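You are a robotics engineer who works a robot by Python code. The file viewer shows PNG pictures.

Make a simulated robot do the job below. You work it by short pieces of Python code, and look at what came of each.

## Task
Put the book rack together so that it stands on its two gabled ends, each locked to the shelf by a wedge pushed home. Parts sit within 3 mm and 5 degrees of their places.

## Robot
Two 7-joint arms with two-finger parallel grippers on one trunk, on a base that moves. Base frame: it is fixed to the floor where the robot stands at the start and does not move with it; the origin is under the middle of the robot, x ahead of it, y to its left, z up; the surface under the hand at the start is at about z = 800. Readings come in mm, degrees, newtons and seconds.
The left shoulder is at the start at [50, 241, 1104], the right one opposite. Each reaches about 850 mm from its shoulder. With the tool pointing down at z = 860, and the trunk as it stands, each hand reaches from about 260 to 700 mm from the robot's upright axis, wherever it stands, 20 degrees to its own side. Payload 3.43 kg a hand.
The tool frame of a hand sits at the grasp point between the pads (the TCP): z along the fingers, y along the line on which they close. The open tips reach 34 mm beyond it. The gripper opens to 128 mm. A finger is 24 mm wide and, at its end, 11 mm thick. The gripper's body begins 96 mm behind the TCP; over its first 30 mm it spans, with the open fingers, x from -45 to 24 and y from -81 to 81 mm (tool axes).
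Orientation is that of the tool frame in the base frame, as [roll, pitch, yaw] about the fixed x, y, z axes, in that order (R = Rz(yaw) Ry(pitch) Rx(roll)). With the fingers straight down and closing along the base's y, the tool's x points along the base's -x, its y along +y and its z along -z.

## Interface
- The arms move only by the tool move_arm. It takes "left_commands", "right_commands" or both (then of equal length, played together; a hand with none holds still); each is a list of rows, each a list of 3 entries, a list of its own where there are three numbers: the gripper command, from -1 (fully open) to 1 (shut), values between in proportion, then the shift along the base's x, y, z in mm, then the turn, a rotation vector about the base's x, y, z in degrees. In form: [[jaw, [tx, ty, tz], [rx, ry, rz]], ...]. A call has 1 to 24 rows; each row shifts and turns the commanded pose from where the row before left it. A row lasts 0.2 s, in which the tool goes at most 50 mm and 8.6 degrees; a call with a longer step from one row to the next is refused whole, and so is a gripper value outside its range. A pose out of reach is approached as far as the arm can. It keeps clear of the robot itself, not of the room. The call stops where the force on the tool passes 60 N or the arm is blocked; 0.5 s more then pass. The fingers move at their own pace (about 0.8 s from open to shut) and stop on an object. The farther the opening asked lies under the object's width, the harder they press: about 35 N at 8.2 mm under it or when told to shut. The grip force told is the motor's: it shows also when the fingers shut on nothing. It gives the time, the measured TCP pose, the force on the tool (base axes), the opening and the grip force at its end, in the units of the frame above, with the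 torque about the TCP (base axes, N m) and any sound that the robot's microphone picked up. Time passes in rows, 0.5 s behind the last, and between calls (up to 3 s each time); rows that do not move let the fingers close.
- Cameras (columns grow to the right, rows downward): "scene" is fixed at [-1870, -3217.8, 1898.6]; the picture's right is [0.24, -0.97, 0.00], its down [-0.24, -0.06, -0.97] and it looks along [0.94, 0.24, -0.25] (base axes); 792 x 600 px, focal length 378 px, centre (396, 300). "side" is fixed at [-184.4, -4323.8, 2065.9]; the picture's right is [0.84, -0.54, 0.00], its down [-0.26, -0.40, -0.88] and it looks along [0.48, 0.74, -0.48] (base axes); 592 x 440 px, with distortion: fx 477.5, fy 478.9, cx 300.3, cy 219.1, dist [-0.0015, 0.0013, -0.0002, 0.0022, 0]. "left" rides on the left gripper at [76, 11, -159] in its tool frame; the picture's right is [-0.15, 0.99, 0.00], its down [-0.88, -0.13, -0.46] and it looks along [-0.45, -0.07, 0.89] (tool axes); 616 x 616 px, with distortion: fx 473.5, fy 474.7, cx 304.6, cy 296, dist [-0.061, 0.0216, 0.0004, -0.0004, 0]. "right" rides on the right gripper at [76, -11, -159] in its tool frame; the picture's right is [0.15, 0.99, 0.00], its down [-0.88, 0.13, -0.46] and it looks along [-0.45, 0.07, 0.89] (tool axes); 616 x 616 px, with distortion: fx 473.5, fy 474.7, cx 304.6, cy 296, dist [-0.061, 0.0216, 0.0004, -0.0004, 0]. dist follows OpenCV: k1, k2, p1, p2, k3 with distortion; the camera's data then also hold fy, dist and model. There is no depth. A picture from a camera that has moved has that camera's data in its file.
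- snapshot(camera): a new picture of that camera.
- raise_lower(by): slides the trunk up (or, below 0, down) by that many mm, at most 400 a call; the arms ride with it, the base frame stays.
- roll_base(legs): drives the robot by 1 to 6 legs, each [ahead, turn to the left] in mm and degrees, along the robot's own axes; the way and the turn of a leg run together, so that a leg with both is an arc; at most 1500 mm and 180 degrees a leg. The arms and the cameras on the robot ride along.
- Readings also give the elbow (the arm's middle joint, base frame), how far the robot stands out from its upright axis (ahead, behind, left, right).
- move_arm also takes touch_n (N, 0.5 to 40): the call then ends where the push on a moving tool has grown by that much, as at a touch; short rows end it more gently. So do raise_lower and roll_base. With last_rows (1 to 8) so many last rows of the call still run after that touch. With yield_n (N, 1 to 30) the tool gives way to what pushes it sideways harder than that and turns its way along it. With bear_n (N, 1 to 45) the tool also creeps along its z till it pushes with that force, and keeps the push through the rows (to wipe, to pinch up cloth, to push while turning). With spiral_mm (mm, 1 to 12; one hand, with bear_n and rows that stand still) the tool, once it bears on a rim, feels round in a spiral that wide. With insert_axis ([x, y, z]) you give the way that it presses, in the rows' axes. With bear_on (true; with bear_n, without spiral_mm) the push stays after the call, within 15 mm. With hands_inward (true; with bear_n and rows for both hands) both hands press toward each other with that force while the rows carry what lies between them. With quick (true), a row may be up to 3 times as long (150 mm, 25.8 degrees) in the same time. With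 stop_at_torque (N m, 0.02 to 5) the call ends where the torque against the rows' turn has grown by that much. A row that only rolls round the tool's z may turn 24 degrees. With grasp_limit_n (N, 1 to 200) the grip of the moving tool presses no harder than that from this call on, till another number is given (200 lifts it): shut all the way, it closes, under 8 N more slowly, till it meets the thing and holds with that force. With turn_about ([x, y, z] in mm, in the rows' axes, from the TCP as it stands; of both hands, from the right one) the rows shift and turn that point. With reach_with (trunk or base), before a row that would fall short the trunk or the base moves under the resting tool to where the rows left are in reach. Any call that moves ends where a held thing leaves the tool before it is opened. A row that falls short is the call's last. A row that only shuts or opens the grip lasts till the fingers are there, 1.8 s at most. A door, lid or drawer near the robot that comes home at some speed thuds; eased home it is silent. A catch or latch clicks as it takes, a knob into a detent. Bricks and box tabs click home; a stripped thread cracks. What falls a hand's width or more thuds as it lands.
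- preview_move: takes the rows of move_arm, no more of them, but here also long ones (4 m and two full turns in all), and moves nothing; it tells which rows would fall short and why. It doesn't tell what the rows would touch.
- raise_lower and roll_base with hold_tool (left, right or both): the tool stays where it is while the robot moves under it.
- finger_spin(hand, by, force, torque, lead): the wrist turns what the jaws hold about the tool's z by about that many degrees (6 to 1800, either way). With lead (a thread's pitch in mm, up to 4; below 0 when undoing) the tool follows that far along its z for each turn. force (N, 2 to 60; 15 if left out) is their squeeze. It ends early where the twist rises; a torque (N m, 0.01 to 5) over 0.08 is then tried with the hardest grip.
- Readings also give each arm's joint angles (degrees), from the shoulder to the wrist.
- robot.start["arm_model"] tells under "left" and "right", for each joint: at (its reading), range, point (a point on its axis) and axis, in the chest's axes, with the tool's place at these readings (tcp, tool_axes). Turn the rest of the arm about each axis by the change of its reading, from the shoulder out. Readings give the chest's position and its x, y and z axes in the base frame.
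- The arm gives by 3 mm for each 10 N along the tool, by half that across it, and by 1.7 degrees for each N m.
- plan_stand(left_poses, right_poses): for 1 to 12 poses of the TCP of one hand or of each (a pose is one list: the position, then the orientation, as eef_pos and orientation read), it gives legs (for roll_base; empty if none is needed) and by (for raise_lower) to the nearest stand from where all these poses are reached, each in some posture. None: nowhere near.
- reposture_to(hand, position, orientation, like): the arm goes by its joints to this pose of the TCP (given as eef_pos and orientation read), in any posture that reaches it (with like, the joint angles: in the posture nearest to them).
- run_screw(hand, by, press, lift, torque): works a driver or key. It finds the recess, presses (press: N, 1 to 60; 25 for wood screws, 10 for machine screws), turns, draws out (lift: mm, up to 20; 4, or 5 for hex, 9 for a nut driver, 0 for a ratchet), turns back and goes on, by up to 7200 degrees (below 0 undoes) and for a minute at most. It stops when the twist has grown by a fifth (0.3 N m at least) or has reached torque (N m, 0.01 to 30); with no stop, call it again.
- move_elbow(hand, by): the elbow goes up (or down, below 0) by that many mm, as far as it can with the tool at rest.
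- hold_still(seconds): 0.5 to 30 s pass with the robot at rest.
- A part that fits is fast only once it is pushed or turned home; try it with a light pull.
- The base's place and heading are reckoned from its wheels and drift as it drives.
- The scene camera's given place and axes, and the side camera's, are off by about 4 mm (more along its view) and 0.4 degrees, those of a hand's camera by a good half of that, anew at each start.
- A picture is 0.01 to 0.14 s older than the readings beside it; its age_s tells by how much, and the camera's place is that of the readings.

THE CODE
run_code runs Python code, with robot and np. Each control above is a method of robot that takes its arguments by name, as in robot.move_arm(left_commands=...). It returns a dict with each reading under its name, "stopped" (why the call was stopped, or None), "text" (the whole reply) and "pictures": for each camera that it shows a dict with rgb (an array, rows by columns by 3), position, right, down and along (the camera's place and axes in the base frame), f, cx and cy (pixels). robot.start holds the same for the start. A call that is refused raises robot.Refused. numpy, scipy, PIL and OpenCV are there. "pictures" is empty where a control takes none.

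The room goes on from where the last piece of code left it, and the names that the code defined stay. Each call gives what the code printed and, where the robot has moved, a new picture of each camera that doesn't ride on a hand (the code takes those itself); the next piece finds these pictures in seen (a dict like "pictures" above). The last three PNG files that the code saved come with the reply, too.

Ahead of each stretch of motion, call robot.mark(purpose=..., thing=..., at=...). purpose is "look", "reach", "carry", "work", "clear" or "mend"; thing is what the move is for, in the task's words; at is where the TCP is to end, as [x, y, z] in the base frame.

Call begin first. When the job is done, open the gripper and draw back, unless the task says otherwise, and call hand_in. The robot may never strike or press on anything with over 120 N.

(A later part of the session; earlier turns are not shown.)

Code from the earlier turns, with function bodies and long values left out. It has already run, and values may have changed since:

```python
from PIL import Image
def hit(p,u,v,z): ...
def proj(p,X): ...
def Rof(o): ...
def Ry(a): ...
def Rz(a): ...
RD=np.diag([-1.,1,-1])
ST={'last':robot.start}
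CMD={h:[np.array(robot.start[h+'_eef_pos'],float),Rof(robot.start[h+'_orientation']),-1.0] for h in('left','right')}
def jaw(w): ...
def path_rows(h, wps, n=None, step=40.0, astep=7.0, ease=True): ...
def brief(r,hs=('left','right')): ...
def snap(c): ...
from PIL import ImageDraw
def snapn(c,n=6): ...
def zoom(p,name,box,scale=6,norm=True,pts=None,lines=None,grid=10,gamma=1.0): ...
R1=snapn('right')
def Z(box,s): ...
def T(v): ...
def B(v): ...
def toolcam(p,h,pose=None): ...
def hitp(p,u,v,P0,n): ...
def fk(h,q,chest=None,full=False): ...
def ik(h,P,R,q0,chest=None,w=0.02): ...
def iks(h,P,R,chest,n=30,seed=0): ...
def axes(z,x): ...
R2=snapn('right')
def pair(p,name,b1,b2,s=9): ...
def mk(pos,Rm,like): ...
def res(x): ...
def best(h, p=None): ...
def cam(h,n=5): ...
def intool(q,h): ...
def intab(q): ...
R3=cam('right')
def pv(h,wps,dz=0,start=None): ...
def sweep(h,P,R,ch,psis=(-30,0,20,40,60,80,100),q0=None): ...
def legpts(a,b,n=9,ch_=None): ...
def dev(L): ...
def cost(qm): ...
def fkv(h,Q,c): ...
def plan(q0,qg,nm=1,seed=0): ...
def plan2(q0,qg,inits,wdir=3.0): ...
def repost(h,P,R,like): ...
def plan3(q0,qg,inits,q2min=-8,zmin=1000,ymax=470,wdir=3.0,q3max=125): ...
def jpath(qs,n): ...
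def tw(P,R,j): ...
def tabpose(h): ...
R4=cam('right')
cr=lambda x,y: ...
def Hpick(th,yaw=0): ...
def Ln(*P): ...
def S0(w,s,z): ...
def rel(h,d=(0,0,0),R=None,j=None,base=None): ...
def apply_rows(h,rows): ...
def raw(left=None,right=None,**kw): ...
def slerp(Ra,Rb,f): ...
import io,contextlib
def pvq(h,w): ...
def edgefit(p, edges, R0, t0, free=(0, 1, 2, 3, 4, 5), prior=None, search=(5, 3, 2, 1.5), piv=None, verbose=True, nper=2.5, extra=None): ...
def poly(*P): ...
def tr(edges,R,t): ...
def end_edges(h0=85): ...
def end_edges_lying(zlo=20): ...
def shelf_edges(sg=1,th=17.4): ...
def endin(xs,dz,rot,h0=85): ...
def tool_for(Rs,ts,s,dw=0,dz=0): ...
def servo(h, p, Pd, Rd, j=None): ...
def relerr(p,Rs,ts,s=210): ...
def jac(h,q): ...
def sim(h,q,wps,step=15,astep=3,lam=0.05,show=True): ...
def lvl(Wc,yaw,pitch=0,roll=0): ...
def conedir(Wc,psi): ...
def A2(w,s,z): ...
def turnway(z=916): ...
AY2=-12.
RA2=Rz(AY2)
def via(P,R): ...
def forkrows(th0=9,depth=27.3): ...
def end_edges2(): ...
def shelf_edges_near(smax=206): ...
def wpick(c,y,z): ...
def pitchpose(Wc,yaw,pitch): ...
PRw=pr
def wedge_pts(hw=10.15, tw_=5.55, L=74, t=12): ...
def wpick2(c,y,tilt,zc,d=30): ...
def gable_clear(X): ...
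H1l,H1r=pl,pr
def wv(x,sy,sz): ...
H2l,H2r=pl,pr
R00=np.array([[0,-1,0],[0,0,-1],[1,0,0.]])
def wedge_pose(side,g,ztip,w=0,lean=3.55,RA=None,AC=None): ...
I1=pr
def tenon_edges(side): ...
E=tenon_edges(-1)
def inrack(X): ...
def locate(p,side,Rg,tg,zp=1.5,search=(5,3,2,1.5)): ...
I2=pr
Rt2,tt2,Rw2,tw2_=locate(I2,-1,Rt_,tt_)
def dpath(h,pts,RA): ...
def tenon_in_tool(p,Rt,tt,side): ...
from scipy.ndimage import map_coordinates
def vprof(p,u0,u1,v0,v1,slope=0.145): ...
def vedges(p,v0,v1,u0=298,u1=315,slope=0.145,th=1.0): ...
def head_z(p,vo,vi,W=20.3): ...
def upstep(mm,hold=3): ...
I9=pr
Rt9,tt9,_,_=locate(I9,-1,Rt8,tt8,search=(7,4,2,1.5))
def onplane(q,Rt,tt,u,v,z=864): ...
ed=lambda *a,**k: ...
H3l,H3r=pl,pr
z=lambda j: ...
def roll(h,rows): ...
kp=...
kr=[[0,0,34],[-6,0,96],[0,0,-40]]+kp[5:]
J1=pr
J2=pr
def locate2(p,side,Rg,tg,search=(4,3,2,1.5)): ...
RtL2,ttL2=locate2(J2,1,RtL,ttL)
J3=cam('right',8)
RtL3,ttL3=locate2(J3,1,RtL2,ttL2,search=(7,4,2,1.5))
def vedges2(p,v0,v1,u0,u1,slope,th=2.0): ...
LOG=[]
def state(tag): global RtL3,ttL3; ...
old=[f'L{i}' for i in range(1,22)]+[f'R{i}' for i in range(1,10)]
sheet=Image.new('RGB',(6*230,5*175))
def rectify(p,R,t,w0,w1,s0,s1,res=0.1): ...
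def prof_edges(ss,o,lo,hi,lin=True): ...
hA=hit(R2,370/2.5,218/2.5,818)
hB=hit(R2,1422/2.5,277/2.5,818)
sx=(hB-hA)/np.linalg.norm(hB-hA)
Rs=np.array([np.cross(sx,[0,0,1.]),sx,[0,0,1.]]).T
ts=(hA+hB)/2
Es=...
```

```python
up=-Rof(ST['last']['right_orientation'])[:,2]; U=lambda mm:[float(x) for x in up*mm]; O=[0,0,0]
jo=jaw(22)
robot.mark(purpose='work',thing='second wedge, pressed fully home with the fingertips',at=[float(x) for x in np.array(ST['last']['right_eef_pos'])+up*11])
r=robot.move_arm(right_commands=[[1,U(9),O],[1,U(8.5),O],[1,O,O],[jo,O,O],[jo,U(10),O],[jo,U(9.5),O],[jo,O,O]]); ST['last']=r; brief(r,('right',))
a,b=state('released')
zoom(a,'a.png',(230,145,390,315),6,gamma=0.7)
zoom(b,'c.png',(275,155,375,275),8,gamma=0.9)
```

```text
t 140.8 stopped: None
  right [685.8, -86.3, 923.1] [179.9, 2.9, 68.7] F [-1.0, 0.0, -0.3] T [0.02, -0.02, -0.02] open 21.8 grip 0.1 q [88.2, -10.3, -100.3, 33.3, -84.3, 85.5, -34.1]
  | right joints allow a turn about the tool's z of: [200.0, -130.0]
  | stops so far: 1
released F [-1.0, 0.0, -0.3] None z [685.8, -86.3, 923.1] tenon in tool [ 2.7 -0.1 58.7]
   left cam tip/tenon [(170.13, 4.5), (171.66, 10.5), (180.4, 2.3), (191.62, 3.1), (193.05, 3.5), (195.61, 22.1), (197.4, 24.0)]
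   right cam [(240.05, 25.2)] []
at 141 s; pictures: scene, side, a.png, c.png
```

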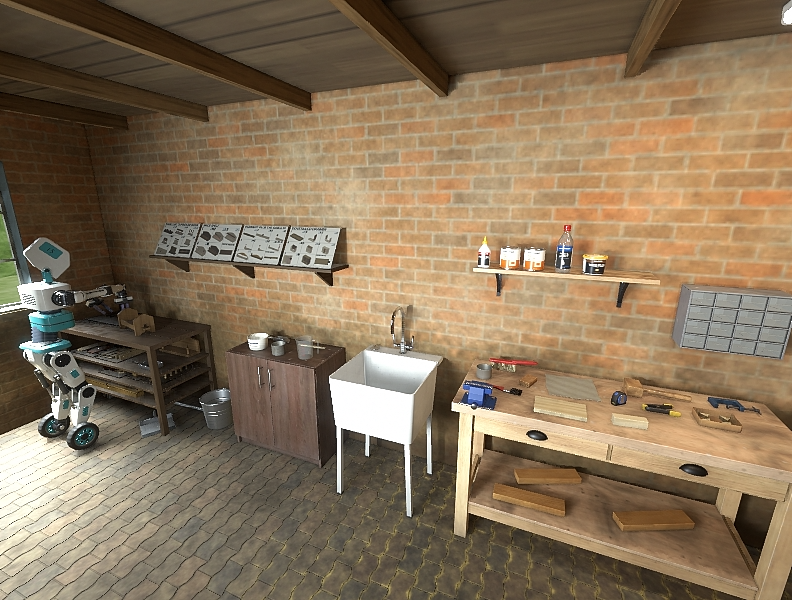

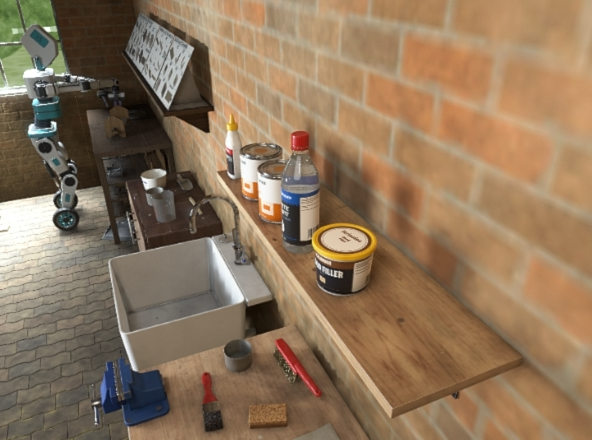

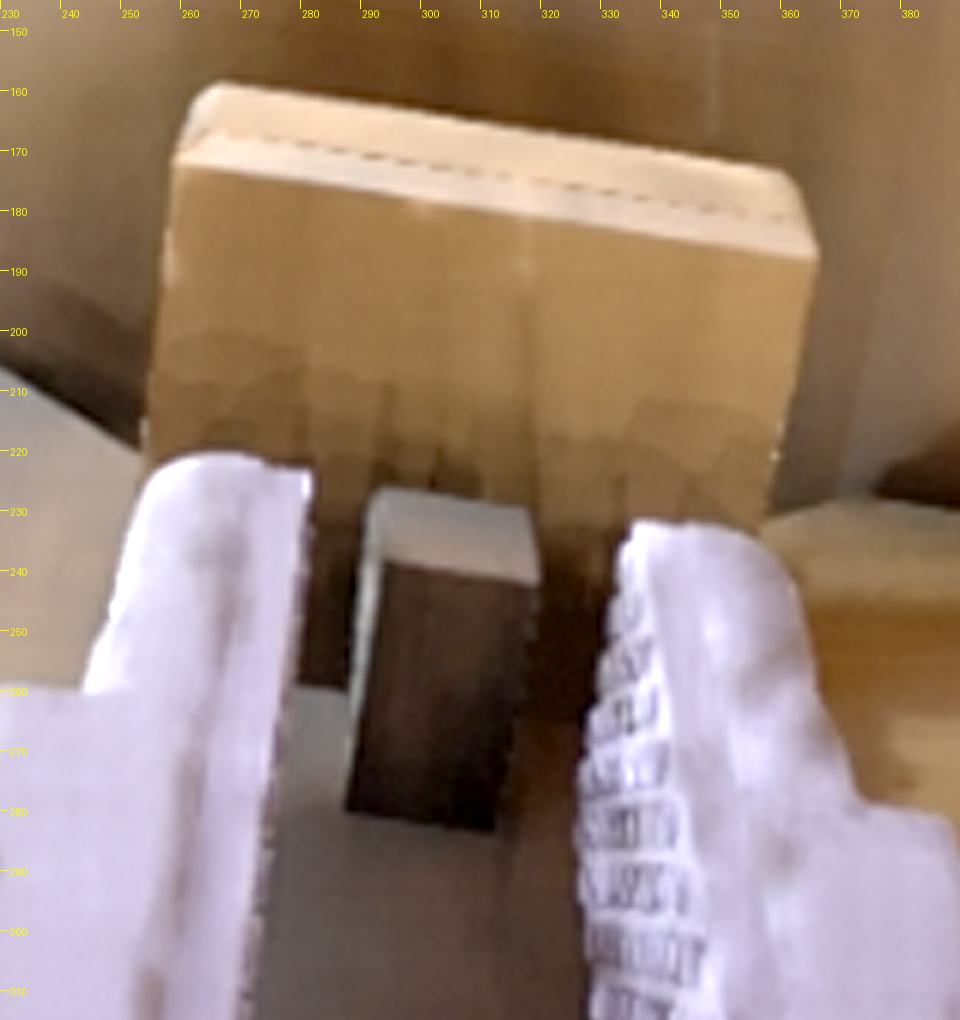

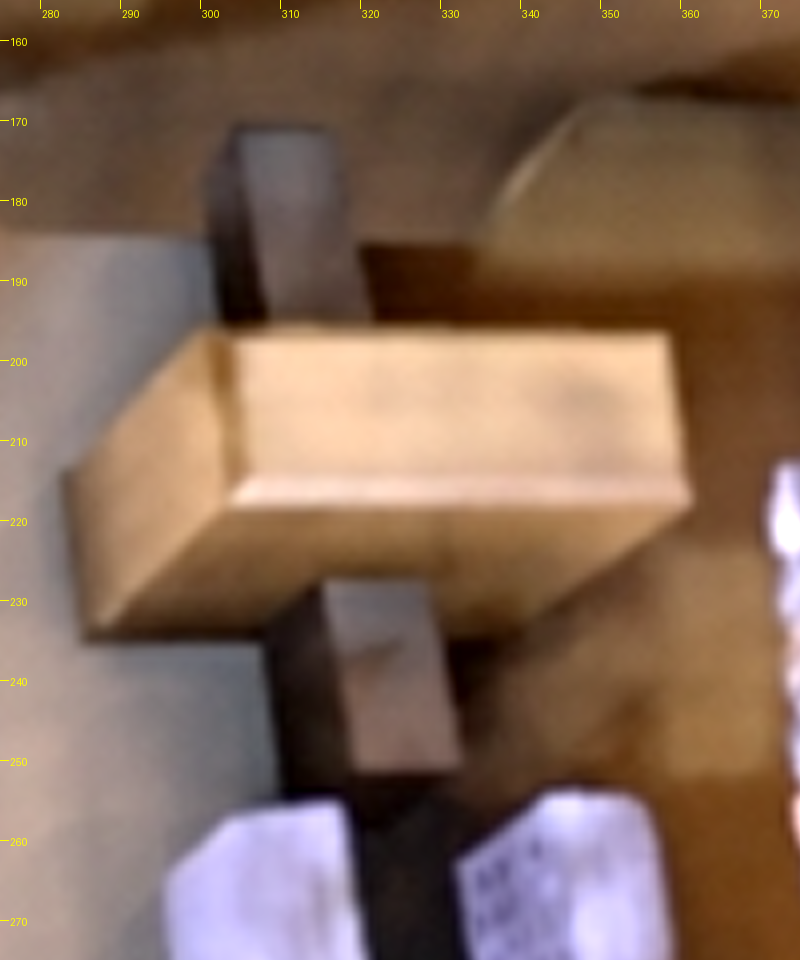

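```python
def leftcam_height(b):
    q=intab(b); e=vedges2(b,222,256,321,327,0.0,th=3); print('   left cam head edges',e); return q,e
q,e=leftcam_height(b)
def hl_from(q,vb,vh):
    X=hitp(q,322,vb,RtL3@[0,0,864]+ttL3,RtL3[:,2]); n=RtL3@np.array([0,np.cos(np.radians(7.1)),-np.sin(np.radians(7.1))])
    X=hitp(q,322,vb,RtL3@[0,185.7,864]+ttL3,n); Y=hitp(q,325,vh,X,n); return (RtL3.T@(Y-X))[2]
print('outer edge height',hl_from(q,227.2,251.5))
Jrel=(a,b)
r=robot.move_arm(right_commands=[[1,O,O]]); ST['last']=r
r=robot.move_arm(right_commands=[[1,O,O]]*10,bear_n=45); ST['last']=r; print(r['t'],r['stopped'],r['right_opening'],[l for l in r['text'].split('\n') if 'sound' in l or 'hear' in l])
a,b=state('45N'); leftcam_height(b)
zoom(a,'a.png',(230,145,390,315),6,gamma=0.7)
zoom(b,'c.png',(275,155,375,275),8,gamma=0.9)
```

```text
left cam head edges [(223.47, 5.2), (225.34, 6.5), (227.52, 11.0), (235.22, 4.6), (239.67, 3.0), (251.38, 20.3)]
outer edge height 21.22516892553858
143.7 None 0.0 []
45N F [-2.2, 1.6, 43.5] [-1.55, 0.17, 30.8] z [685.2, -87.3, 916.7] tenon in tool [ 3.2 -0.7 53.1]
   left cam tip/tenon [(168.05, 7.1), (181.45, 2.8), (183.29, 2.0), (185.97, 2.2), (194.29, 28.5)]
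   right cam [] []
   left cam head edges [(223.32, 6.1), (225.29, 4.4), (235.42, 3.2), (241.02, 3.2), (242.43, 3.1), (245.75, 16.3), (251.06, 4.5)]
at 144 s; pictures: scene, side, a.png, c.png
```

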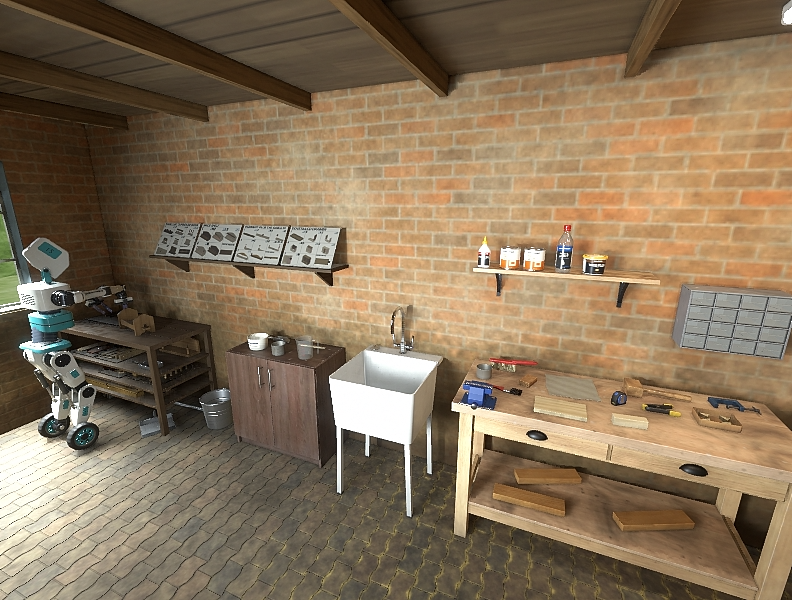

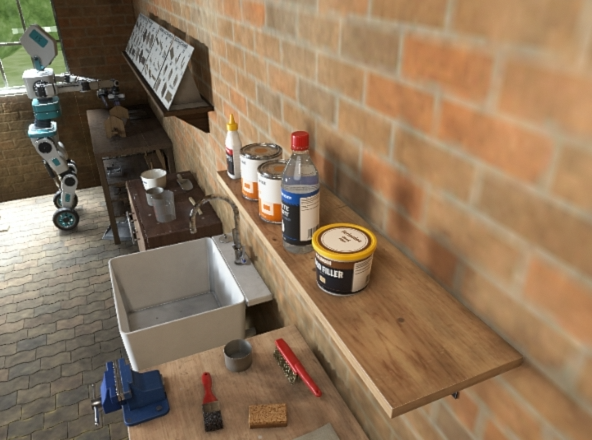

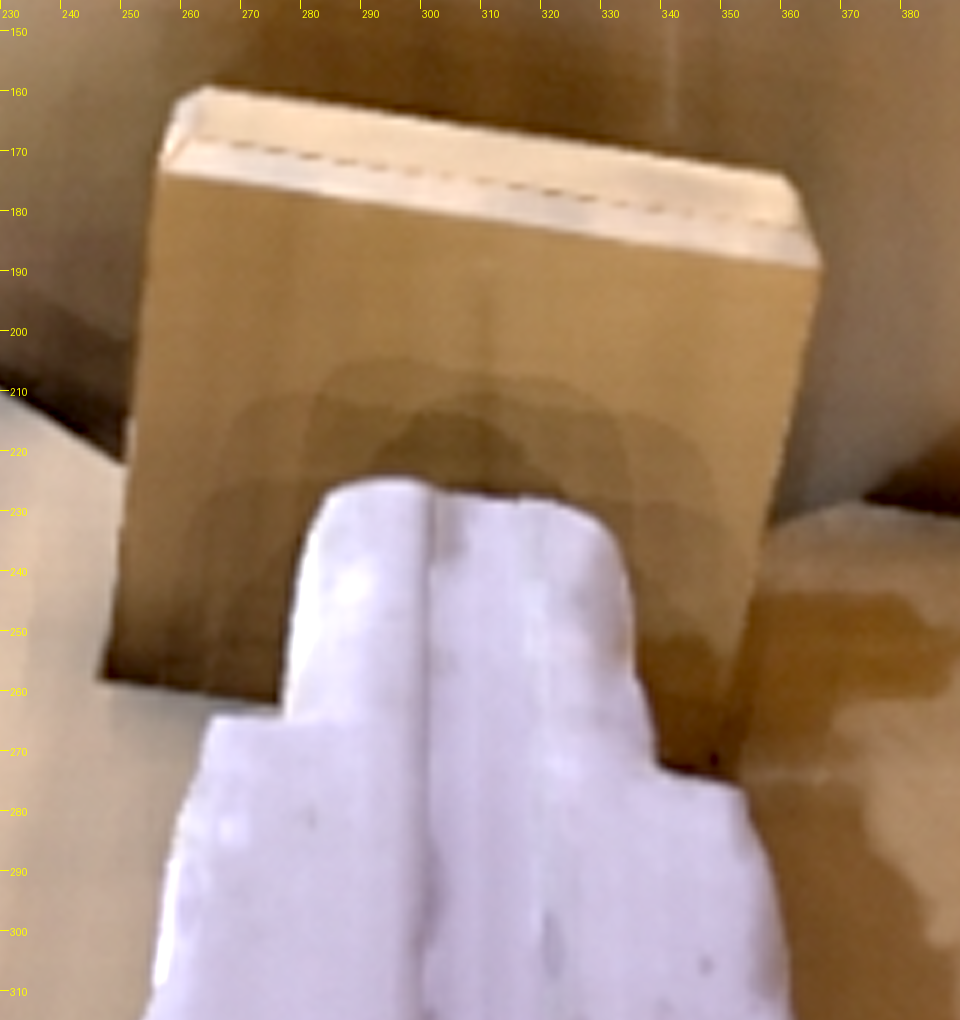

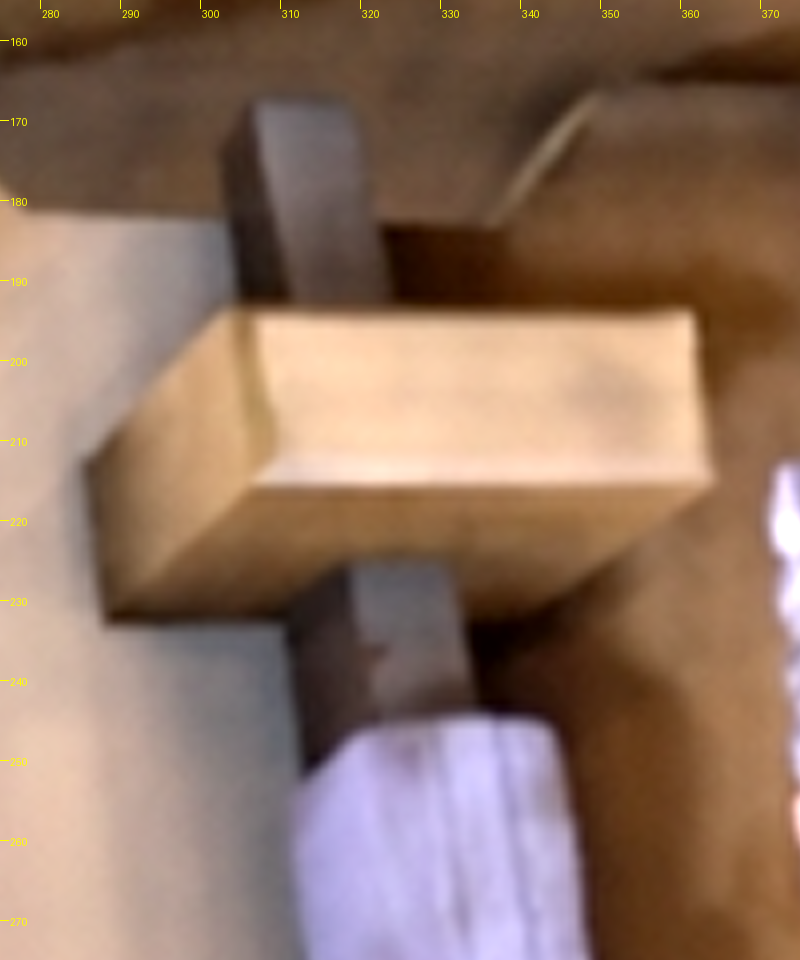

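```python
def sprofile(p,side,Rg,tg,bands,zp=1.5):
    with contextlib.redirect_stdout(io.StringIO()): Rt,tt=locate2(p,side,Rg,tg,search=(7,4,2,1.5))
    q=intab(p); lo,hi=(160,216) if side>0 else (-216,-160)
    ws,ss,im=rectify(q,Rt,Rt@[0,0,864.]+tt,-27,27,lo,hi,0.1); out={}
    for k,(w0,w1,a_,b_) in bands.items():
        o=im[(ws>=w0)&(ws<w1)].mean(0); a2,b2=sorted((side*a_,side*b_))
        out[k]=tuple(round(float(abs(prof_edges(ss,o,a2,b2,lin))),2) for lin in(True,False))
    return out,im
bandsL={'face':(-24.5,-22,165,171),'chamfer':(-20,20,208.5,211)}
ims=[]
for nm,p_,bd in(('J1',J1,{'face':(-24.5,-22.5,165,171),'hole':(-4,4,184,188)}),('J2',J2,{'face':(-24.5,-22.5,165,171),'hole':(-4,4,184,188)}),('touch',J3,{'face':(-24.5,-22.5,167,171),'hole':(-4,4,184,188)}),
     ('16N',LOG[1][1],{'hole':(-4,4,184,188)}),('29N',LOG[2][1],{'hole':(-4,4,184,188)}),('34N',LOG[3][1],{'hole':(-4,4,184,188)}),
     ('rel',Jrel[0],{'face':(-9.5,-7.5,165,171),'hole':(-4,4,184,188)}),('45N',a,{'face':(-24.5,-22.5,165,171),'face2':(-20,-13,165,171)})):
    bd['chamfer']=(-20,20,208.5,211.2)
    o,im=sprofile(p_,1,RtL2,ttL2,bd); print(nm,o); ims.append(im)
for nm,p_,bd in(('I1',I1,{'face':(22.5,24.5,165,171),'hole':(-4,4,184.5,188)}),('I2',I2,{'face':(22.5,24.5,165,171),'hole':(-4,4,185.2,188)}),('I9',I9,{'face':(-22,-9,165,171),'faceL':(9,20,165,171),'hole':(-4,4,184,188)})):
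    bd['tip']=(-20,20,209,211.5); o,im=sprofile(p_,-1,Rt2,tt2,bd); print(nm,o)
t_=np.hstack([ims[i][:, :] for i in (1,6,7)]); Image.fromarray((t_/np.percentile(t_,97)*255).clip(0,255).astype(np.uint8)).save('a.png')
```

```text
J1 {'face': (168.98, 169.17), 'hole': (185.91, 185.66), 'chamfer': (210.09, 210.01)}
J2 {'face': (169.06, 169.24), 'hole': (185.79, 185.87), 'chamfer': (210.08, 210.01)}
touch {'face': (167.86, 168.06), 'hole': (186.0, 186.15), 'chamfer': (210.09, 210.01)}
16N {'hole': (186.0, 186.13), 'chamfer': (210.09, 210.01)}
29N {'hole': (186.1, 186.21), 'chamfer': (210.09, 210.02)}
34N {'hole': (186.12, 186.2), 'chamfer': (210.08, 210.01)}
rel {'face': (167.86, 168.05), 'hole': (186.32, 186.44), 'chamfer': (210.08, 210.01)}
45N {'face': (167.58, 167.8), 'face2': (166.23, 167.44), 'chamfer': (210.08, 210.01)}
I1 {'face': (168.25, 168.35), 'hole': (185.89, 185.56), 'tip': (210.05, 210.01)}
I2 {'face': (168.08, 168.21), 'hole': (184.71, 184.86), 'tip': (210.05, 210.02)}
I9 {'face': (167.28, 167.42), 'faceL': (166.92, 167.02), 'hole': (185.56, 185.59), 'tip': (210.03, 209.99)}
at 144 s; pictures: a.png
```

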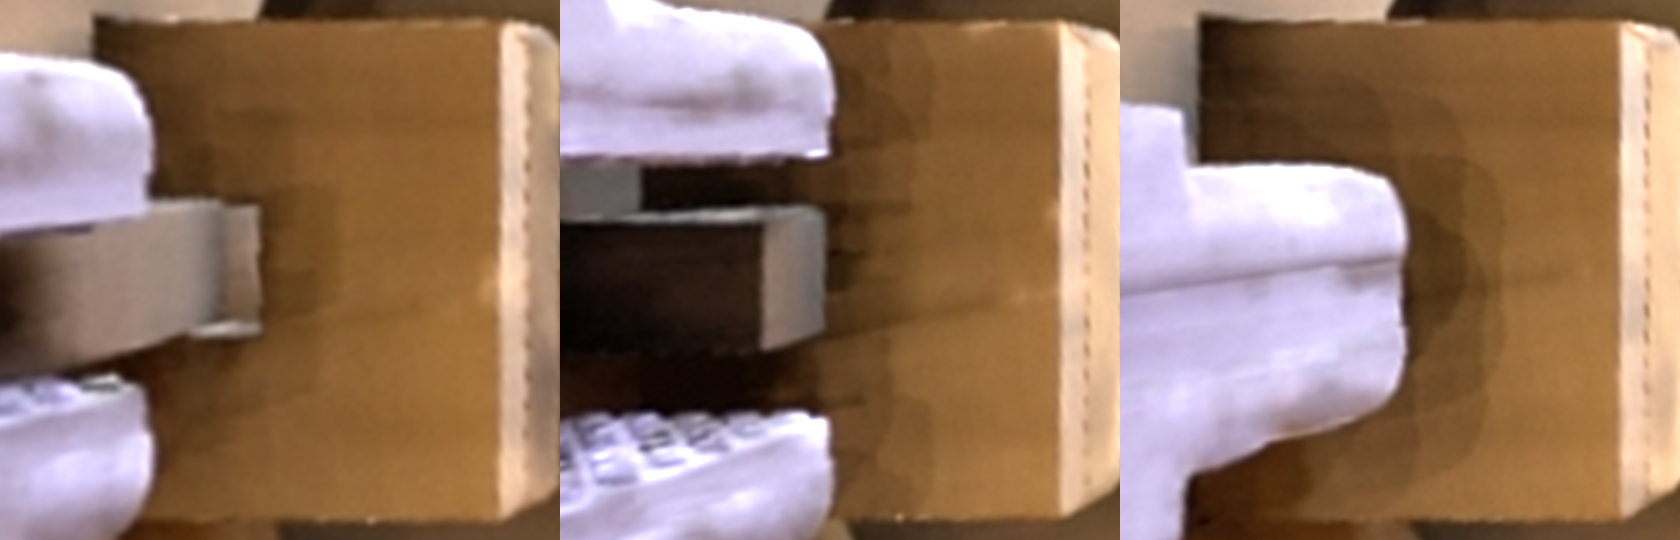

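```python
for nm,p_ in(('H3r',H3r),('H2r',H2r),('H1r',H1r),('PRw',PRw)):
    q=intab(p_)
    # near roof slope of the left end: from eave (w=-75,z=935) up to the flat top
    Rn=RA2@Ry(-np.degrees(np.arctan2(41,58))); res=[]
    t0_=A2(-46,159,955.5)
    ws,ss,im=rectify(q,Rn,t0_,-30,30,-16,16,0.1)
    for w0,w1 in((-24,-12),(-12,0),(0,12),(12,24)):
        o=im[(ws>=w0)&(ws<w1)].mean(0)
        res.append([round(float(prof_edges(ss,o,5,13.5,l)-prof_edges(ss,o,-13.5,-5,l)),2) for l in(True,False)])
    print(nm,res)
    if nm=='H3r': Image.fromarray((im/np.percentile(im,99)*255).clip(0,255).astype(np.uint8)).save('a.png')
for nm in('L12','L20'):
    p_=globals()[nm]
    q=intool(p_,'left'); zoom(q,nm+'.png',(210,10,380,290),3.5,gamma=0.8)
```

```text
H3r [[17.65, 17.56], [16.87, 17.04], [22.19, 22.62], [17.11, 17.12]]
H2r [[17.47, 17.4], [16.68, 16.71], [16.65, 16.93], [17.17, 17.26]]
H1r [[17.15, 17.06], [16.97, 16.95], [17.67, 17.58], [17.73, 17.53]]
PRw [[17.23, 17.26], [17.11, 17.37], [16.79, 16.93], [17.1, 17.02]]
at 144 s; pictures: a.png, L12.png, L20.png
```

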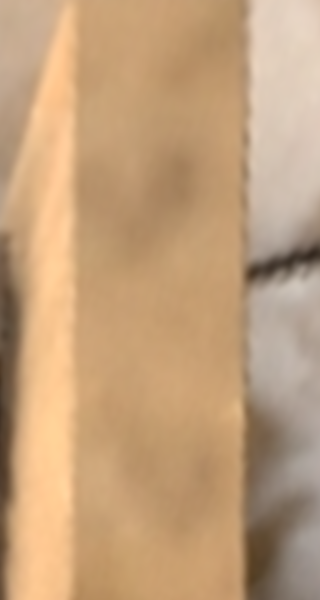

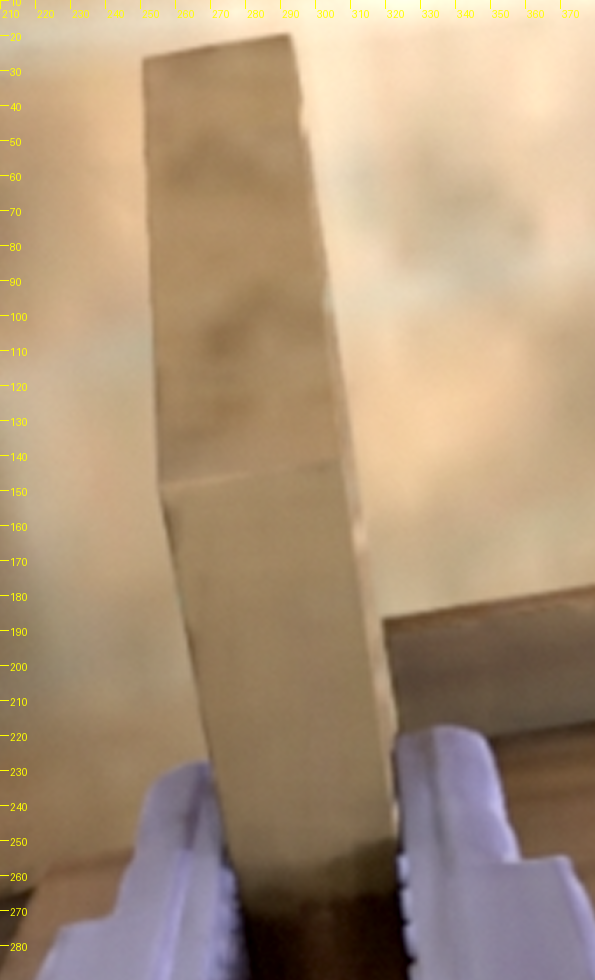

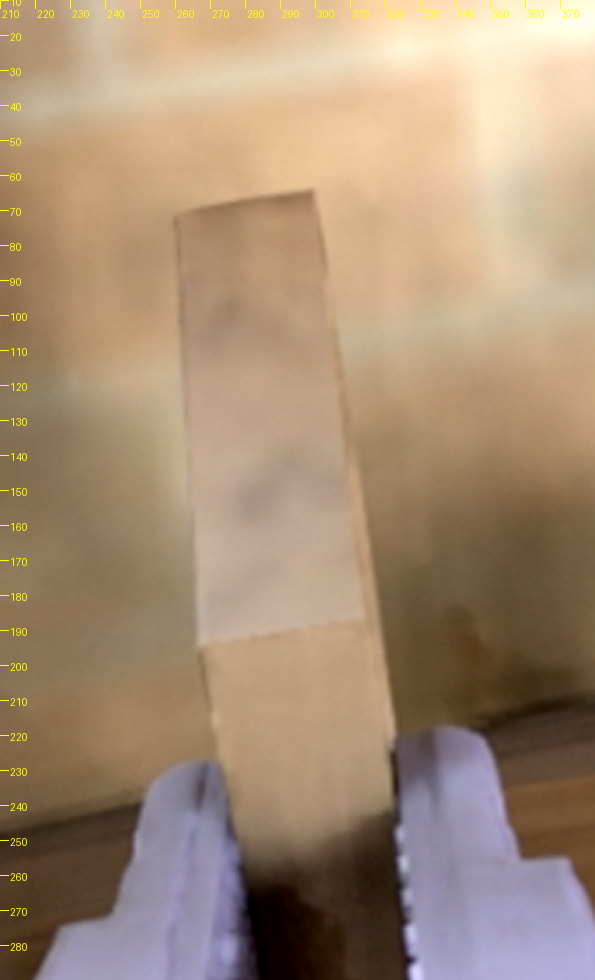

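```python
WR=(R00.copy(),np.array([-6.0,-0.25,34.0]))
hovR=wedge_pose(-1,2.0,864+21-74+10,w=0,RA=Rt9,AC=tt9); print(hovR[0], tabpose('right')[0])
Pr,Rr=tabpose('right')
# commanded pose lies about 22 mm below the measured one while 43 N is on
CMD['right']=[best('right')[0]-up*22,best('right')[1],1]
def turned(f): 
    Rm=Rz(AY2-180)@RD
    return slerp(Rr,Rm,2*f) if f<0.5 else slerp(Rm,hovR[1],2*f-1)
wr3=[(Pr+T(up)*18,Rr),(A2(-25,192,985),turned(0.06)),(A2(-68,165,1018),turned(0.2)),(A2(-50,0,1035),turned(0.5)),(A2(-5,-165,1038),turned(0.86)),(A2(0,-198,1020),turned(0.96)),(hovR[0]+RA2@[0,-5,30],hovR[1]),hovR]
o=sim('right',ST['last']['right_joint angles'],wr3); print(pvq('right',wr3))
rrows=path_rows('right',[tw(P,R,1) for P,R in wr3],step=32,astep=8); print(len(rrows))
fp=[[x,y,34] for x in(-12,12) for y in(-11,11)]+[[x,y,-8] for x in(-12,12) for y in(-17,17)]+[[x,y,-60] for x in(-12,12) for y in(-25,25)]+[[-45,0,-96],[-45,81,-96],[-45,-81,-96]]
print(np.round([min(gable_clear(T(P+R@np.array(x,float))) for x in fp) for P,R in roll('right',rrows)]))
Pl_,Rl_=CMD['left'][:2]; A=np.array(kp)@Rl_.T+Pl_
print(min(np.linalg.norm(A[:,None]-(np.array(kr)@R.T+P)[None],axis=2).min() for P,R in roll('right',rrows)))
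```

```text
[ 609.9 -344.8  926.3] [690.3  20.6 916.1]
    [  90.  -10. -100.   35.  -84.   87.  -33.] elbow [ 465. -161. 1198.]
    [ 95.  -6. -98.  47. -82.  90. -15.] elbow [ 467. -180. 1229.]
    [100.   4. -96.  68. -79.  91.  22.] elbow [ 468. -235. 1256.]
    [106.  34. -99.  92. -77.  89.  69.] elbow [ 421. -390. 1271.]
    [ 109.   55. -104.   89.  -77.   90.  110.] elbow [ 347. -475. 1261.]
    [ 108.   59. -106.   88.  -78.   88.  123.] elbow [ 331. -488. 1252.]
    [ 102.   59. -109.   89.  -81.   79.  131.] elbow [ 335. -489. 1233.]
    [  99.   58. -110.   89.  -82.   75.  132.] elbow [ 341. -485. 1223.]
every row is in reach
28
[  3.   5.   7.   5.  10.  23.  36.  40.  50.  64.  84. 105. 128. 141.
 121. 101.  82.  65.  49.  38.  30.  30.  24.  20.  14.  13.   9.   7.]
139.8822767289426
at 144 s; pictures: scene, side
```

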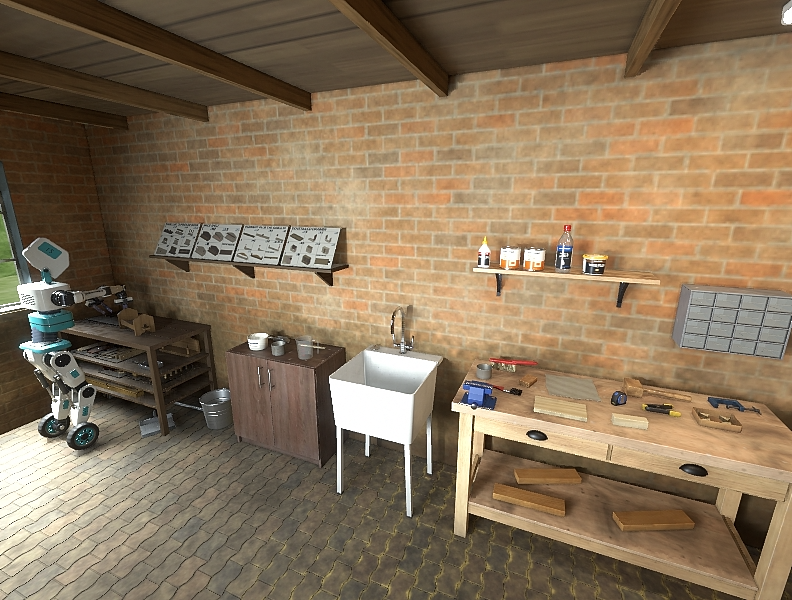

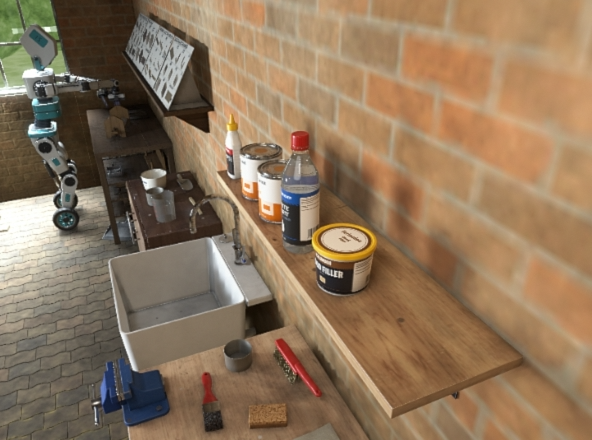

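```python
out_=B(RA2@np.array([0,1.,0]))
robot.mark(purpose='clear',thing='second wedge, now home',at=[float(x) for x in np.array(ST['last']['right_eef_pos'])+up*28])
r=robot.move_arm(right_commands=[[1,U(12),O],[1,U(20),O],[1,[float(x) for x in up*20+out_*5],O]]); ST['last']=r; brief(r,('right',))
CMD['right']=[best('right')[0],best('right')[1],1]
b=cam('left',8); Jfin_l=b
print(vedges2(b,162,203,307,314,0.0)); q,e=leftcam_height(b)
zoom(b,'c.png',(275,155,375,275),8,gamma=0.9)
print(tabpose('right')[0])
```

```text
t 144.8 stopped: None
  right [688.7, -81.3, 944.1] [179.9, 2.9, 68.7] F [-0.3, -1.0, -0.2] T [0.01, 0.0, -0.02] open 0.0 grip 27.2 q [90.0, -12.2, -99.3, 30.4, -83.7, 87.7, -35.2]
  | right joints allow a turn about the tool's z of: [210.0, -130.0]
  | stops so far: 1
[(168.09, 2.6), (169.91, 8.3), (180.79, 2.0), (190.59, 2.7), (193.34, 3.0), (197.15, 26.9)]
   left cam head edges [(223.29, 6.9), (227.47, 11.1), (235.18, 3.8), (239.59, 4.1), (249.65, 19.1)]
[693.6  26.7 944.7]
at 145 s; pictures: scene, side, c.png
```

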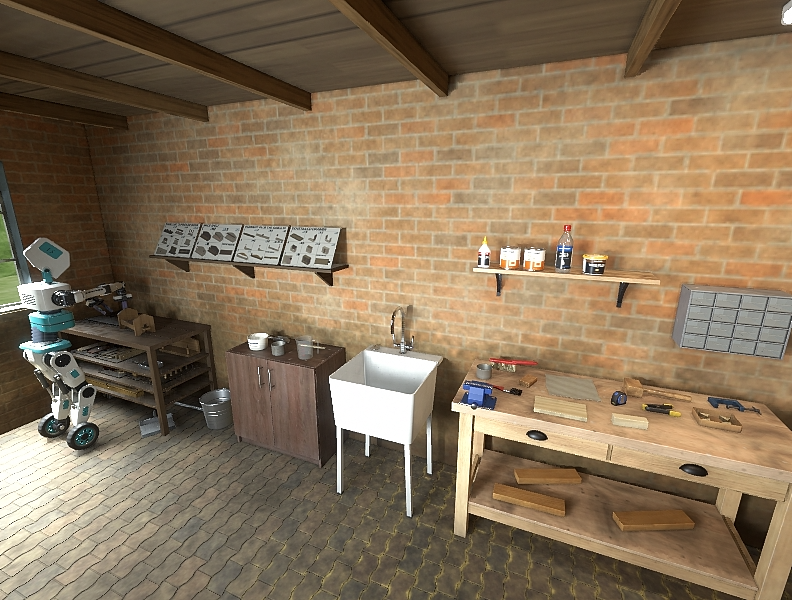

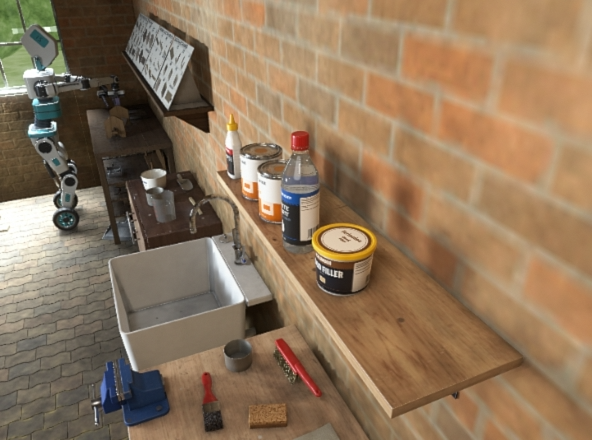

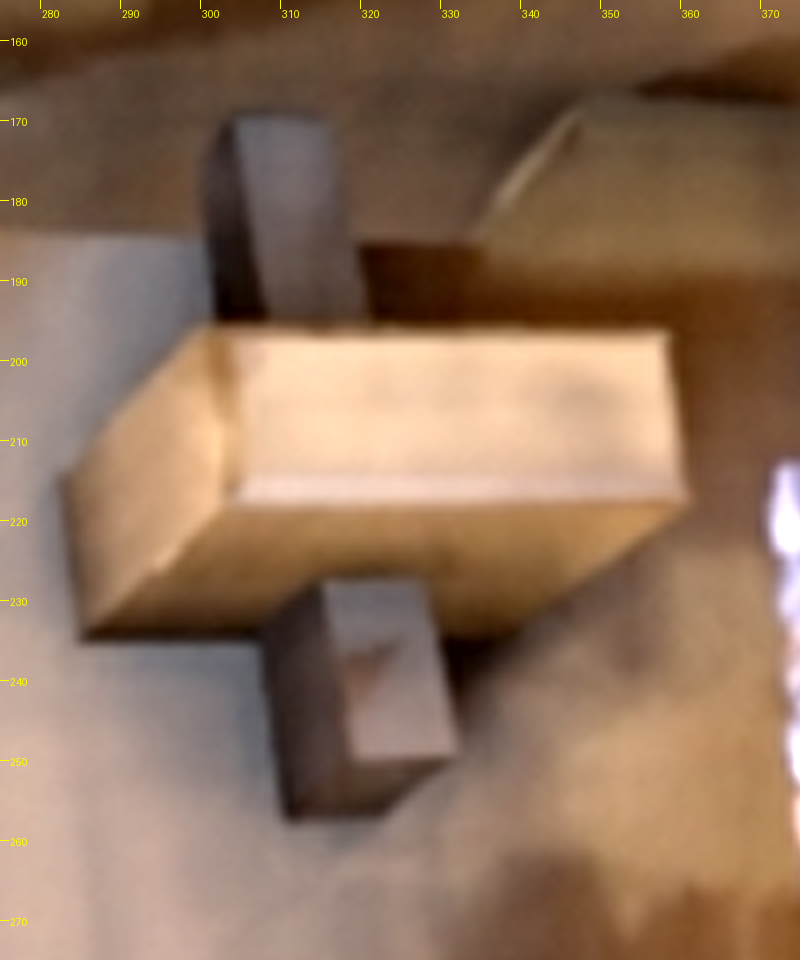

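```python
Pr,Rr=tabpose('right')
wr3=[(A2(-28,198,988),turned(0.05)),(A2(-68,165,1020),turned(0.2)),(A2(-50,0,1035),turned(0.5)),(A2(-5,-165,1038),turned(0.86)),(A2(0,-199,1020),turned(0.96)),(hovR[0]+RA2@[0,-5,30],hovR[1]),hovR]
rrows=path_rows('right',[tw(P,R,1) for P,R in wr3],n=24)
print(max(np.linalg.norm(x[1]) for x in rrows),max(np.linalg.norm(x[2]) for x in rrows))
cl=np.round([min(gable_clear(T(P+R@np.array(x,float))) for x in fp) for P,R in roll('right',rrows)]); print(cl)
robot.mark(purpose='reach',thing="first wedge's head, to press it fully home",at=[float(x) for x in B(hovR[0])])
r=raw(right=rrows)
a=cam('right',8); K1=a
RtK,ttK=locate2(a,-1,Rt9,tt9,search=(7,4,2,1.5)); print(tenon_in_tool(a,RtK,ttK,-1))
zoom(intab(a),'a.png',(230,125,390,295),6,gamma=0.7,lines=tr(E[:3],RtK,ttK))
```

```text
47.30318555590444 8.28206586903376
[ 12.  11.  13.  26.  38.  41.  52.  68.  88. 112. 136. 133. 112.  91.
  72.  54.  41.  31.  31.  25.  20.  15.  11.   7.]
t 150.2 stopped: None
  right [546.2, -435.2, 926.0] [-179.6, 3.7, -111.8] F [0.4, -0.3, -0.3] T [-0.02, 0.01, 0.03] open 0.0 grip 26.7 q [97.5, 58.7, -108.5, 89.6, -83.4, 75.3, 132.2]
  | right joints allow a turn about the tool's z of: [40.0, -300.0]
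  | stops so far: 1
 fit [ 0.67 -0.09 -0.21  0.27] +- [0.08 0.2  0.6  0.33] edge res [-0.02  0.15 -0.01]
 tip centre [  -1.46 -175.51  821.13] s range -181.06 -169.95 axis [  0.35   3.68 -57.18] yaw 0.14
[ 1.7 -2.  64.6]
at 150 s; pictures: scene, side, a.png
```

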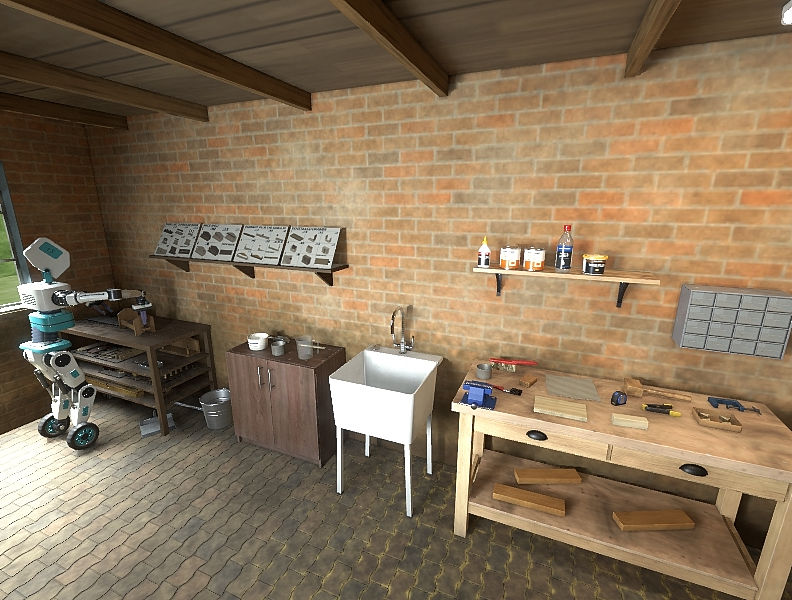

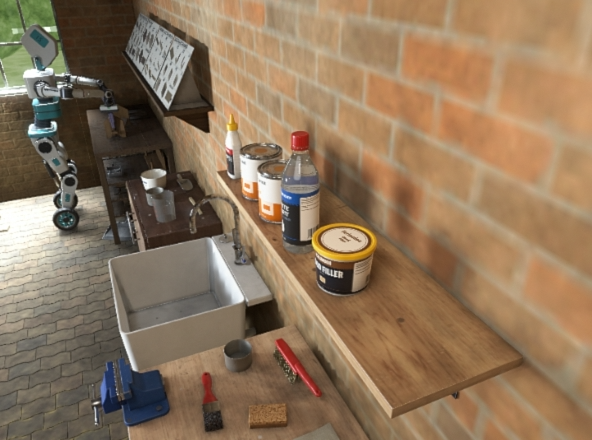

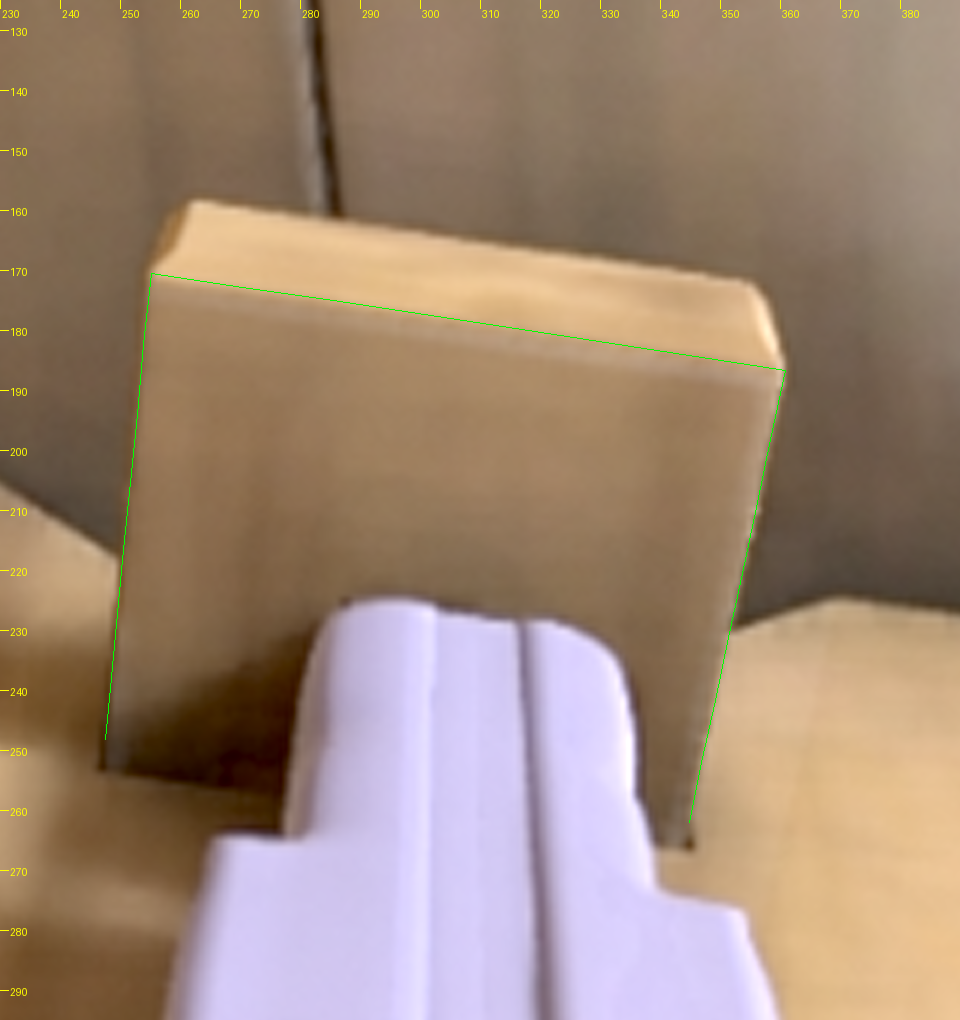

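```python
d=K1['R']@np.array([0,-1.8,6.0])
robot.mark(purpose='work',thing='first wedge, pressed fully home with the fingertips',at=[float(x) for x in CMD['right'][0]+K1['R']@np.array([0,-1.8,11.0])])
r=robot.move_arm(right_commands=[[1,[float(x) for x in d],O]]+[[1,O,O]]*10,bear_n=45); ST['last']=r; brief(r,('right',)); print(r.get('right_mean force'))
a=cam('right',8); K2=a
RtK,ttK=locate2(a,-1,RtK,ttK,search=(7,4,2,1.5)); print(tenon_in_tool(a,RtK,ttK,-1))
zoom(intab(a),'a.png',(230,125,390,295),6,gamma=0.7,lines=tr(E[:3],RtK,ttK))
```

```text
t 152.6 stopped: None
  right [548.2, -434.1, 916.6] [-179.4, 3.8, -111.9] F [-12.8, -3.9, 43.9] T [0.1, 0.38, 0.11] open 0.0 grip 26.8 q [95.6, 58.0, -108.1, 88.1, -83.8, 74.0, 131.5]
  | right joints allow a turn about the tool's z of: [40.0, -300.0]
  | stops so far: 1
[-10.98, -4.9, 37.6]
 fit [ 0.22  0.13 -0.24 -0.02] +- [0.08 0.2  0.57 0.33] edge res [-0.    0.25  0.05]
 tip centre [  -0.57 -174.58  812.08] s range -180.14 -169.02 axis [  0.59   3.77 -57.17] yaw 0.14
[ 2.  -1.4 55.5]
at 153 s; pictures: scene, side, a.png
```

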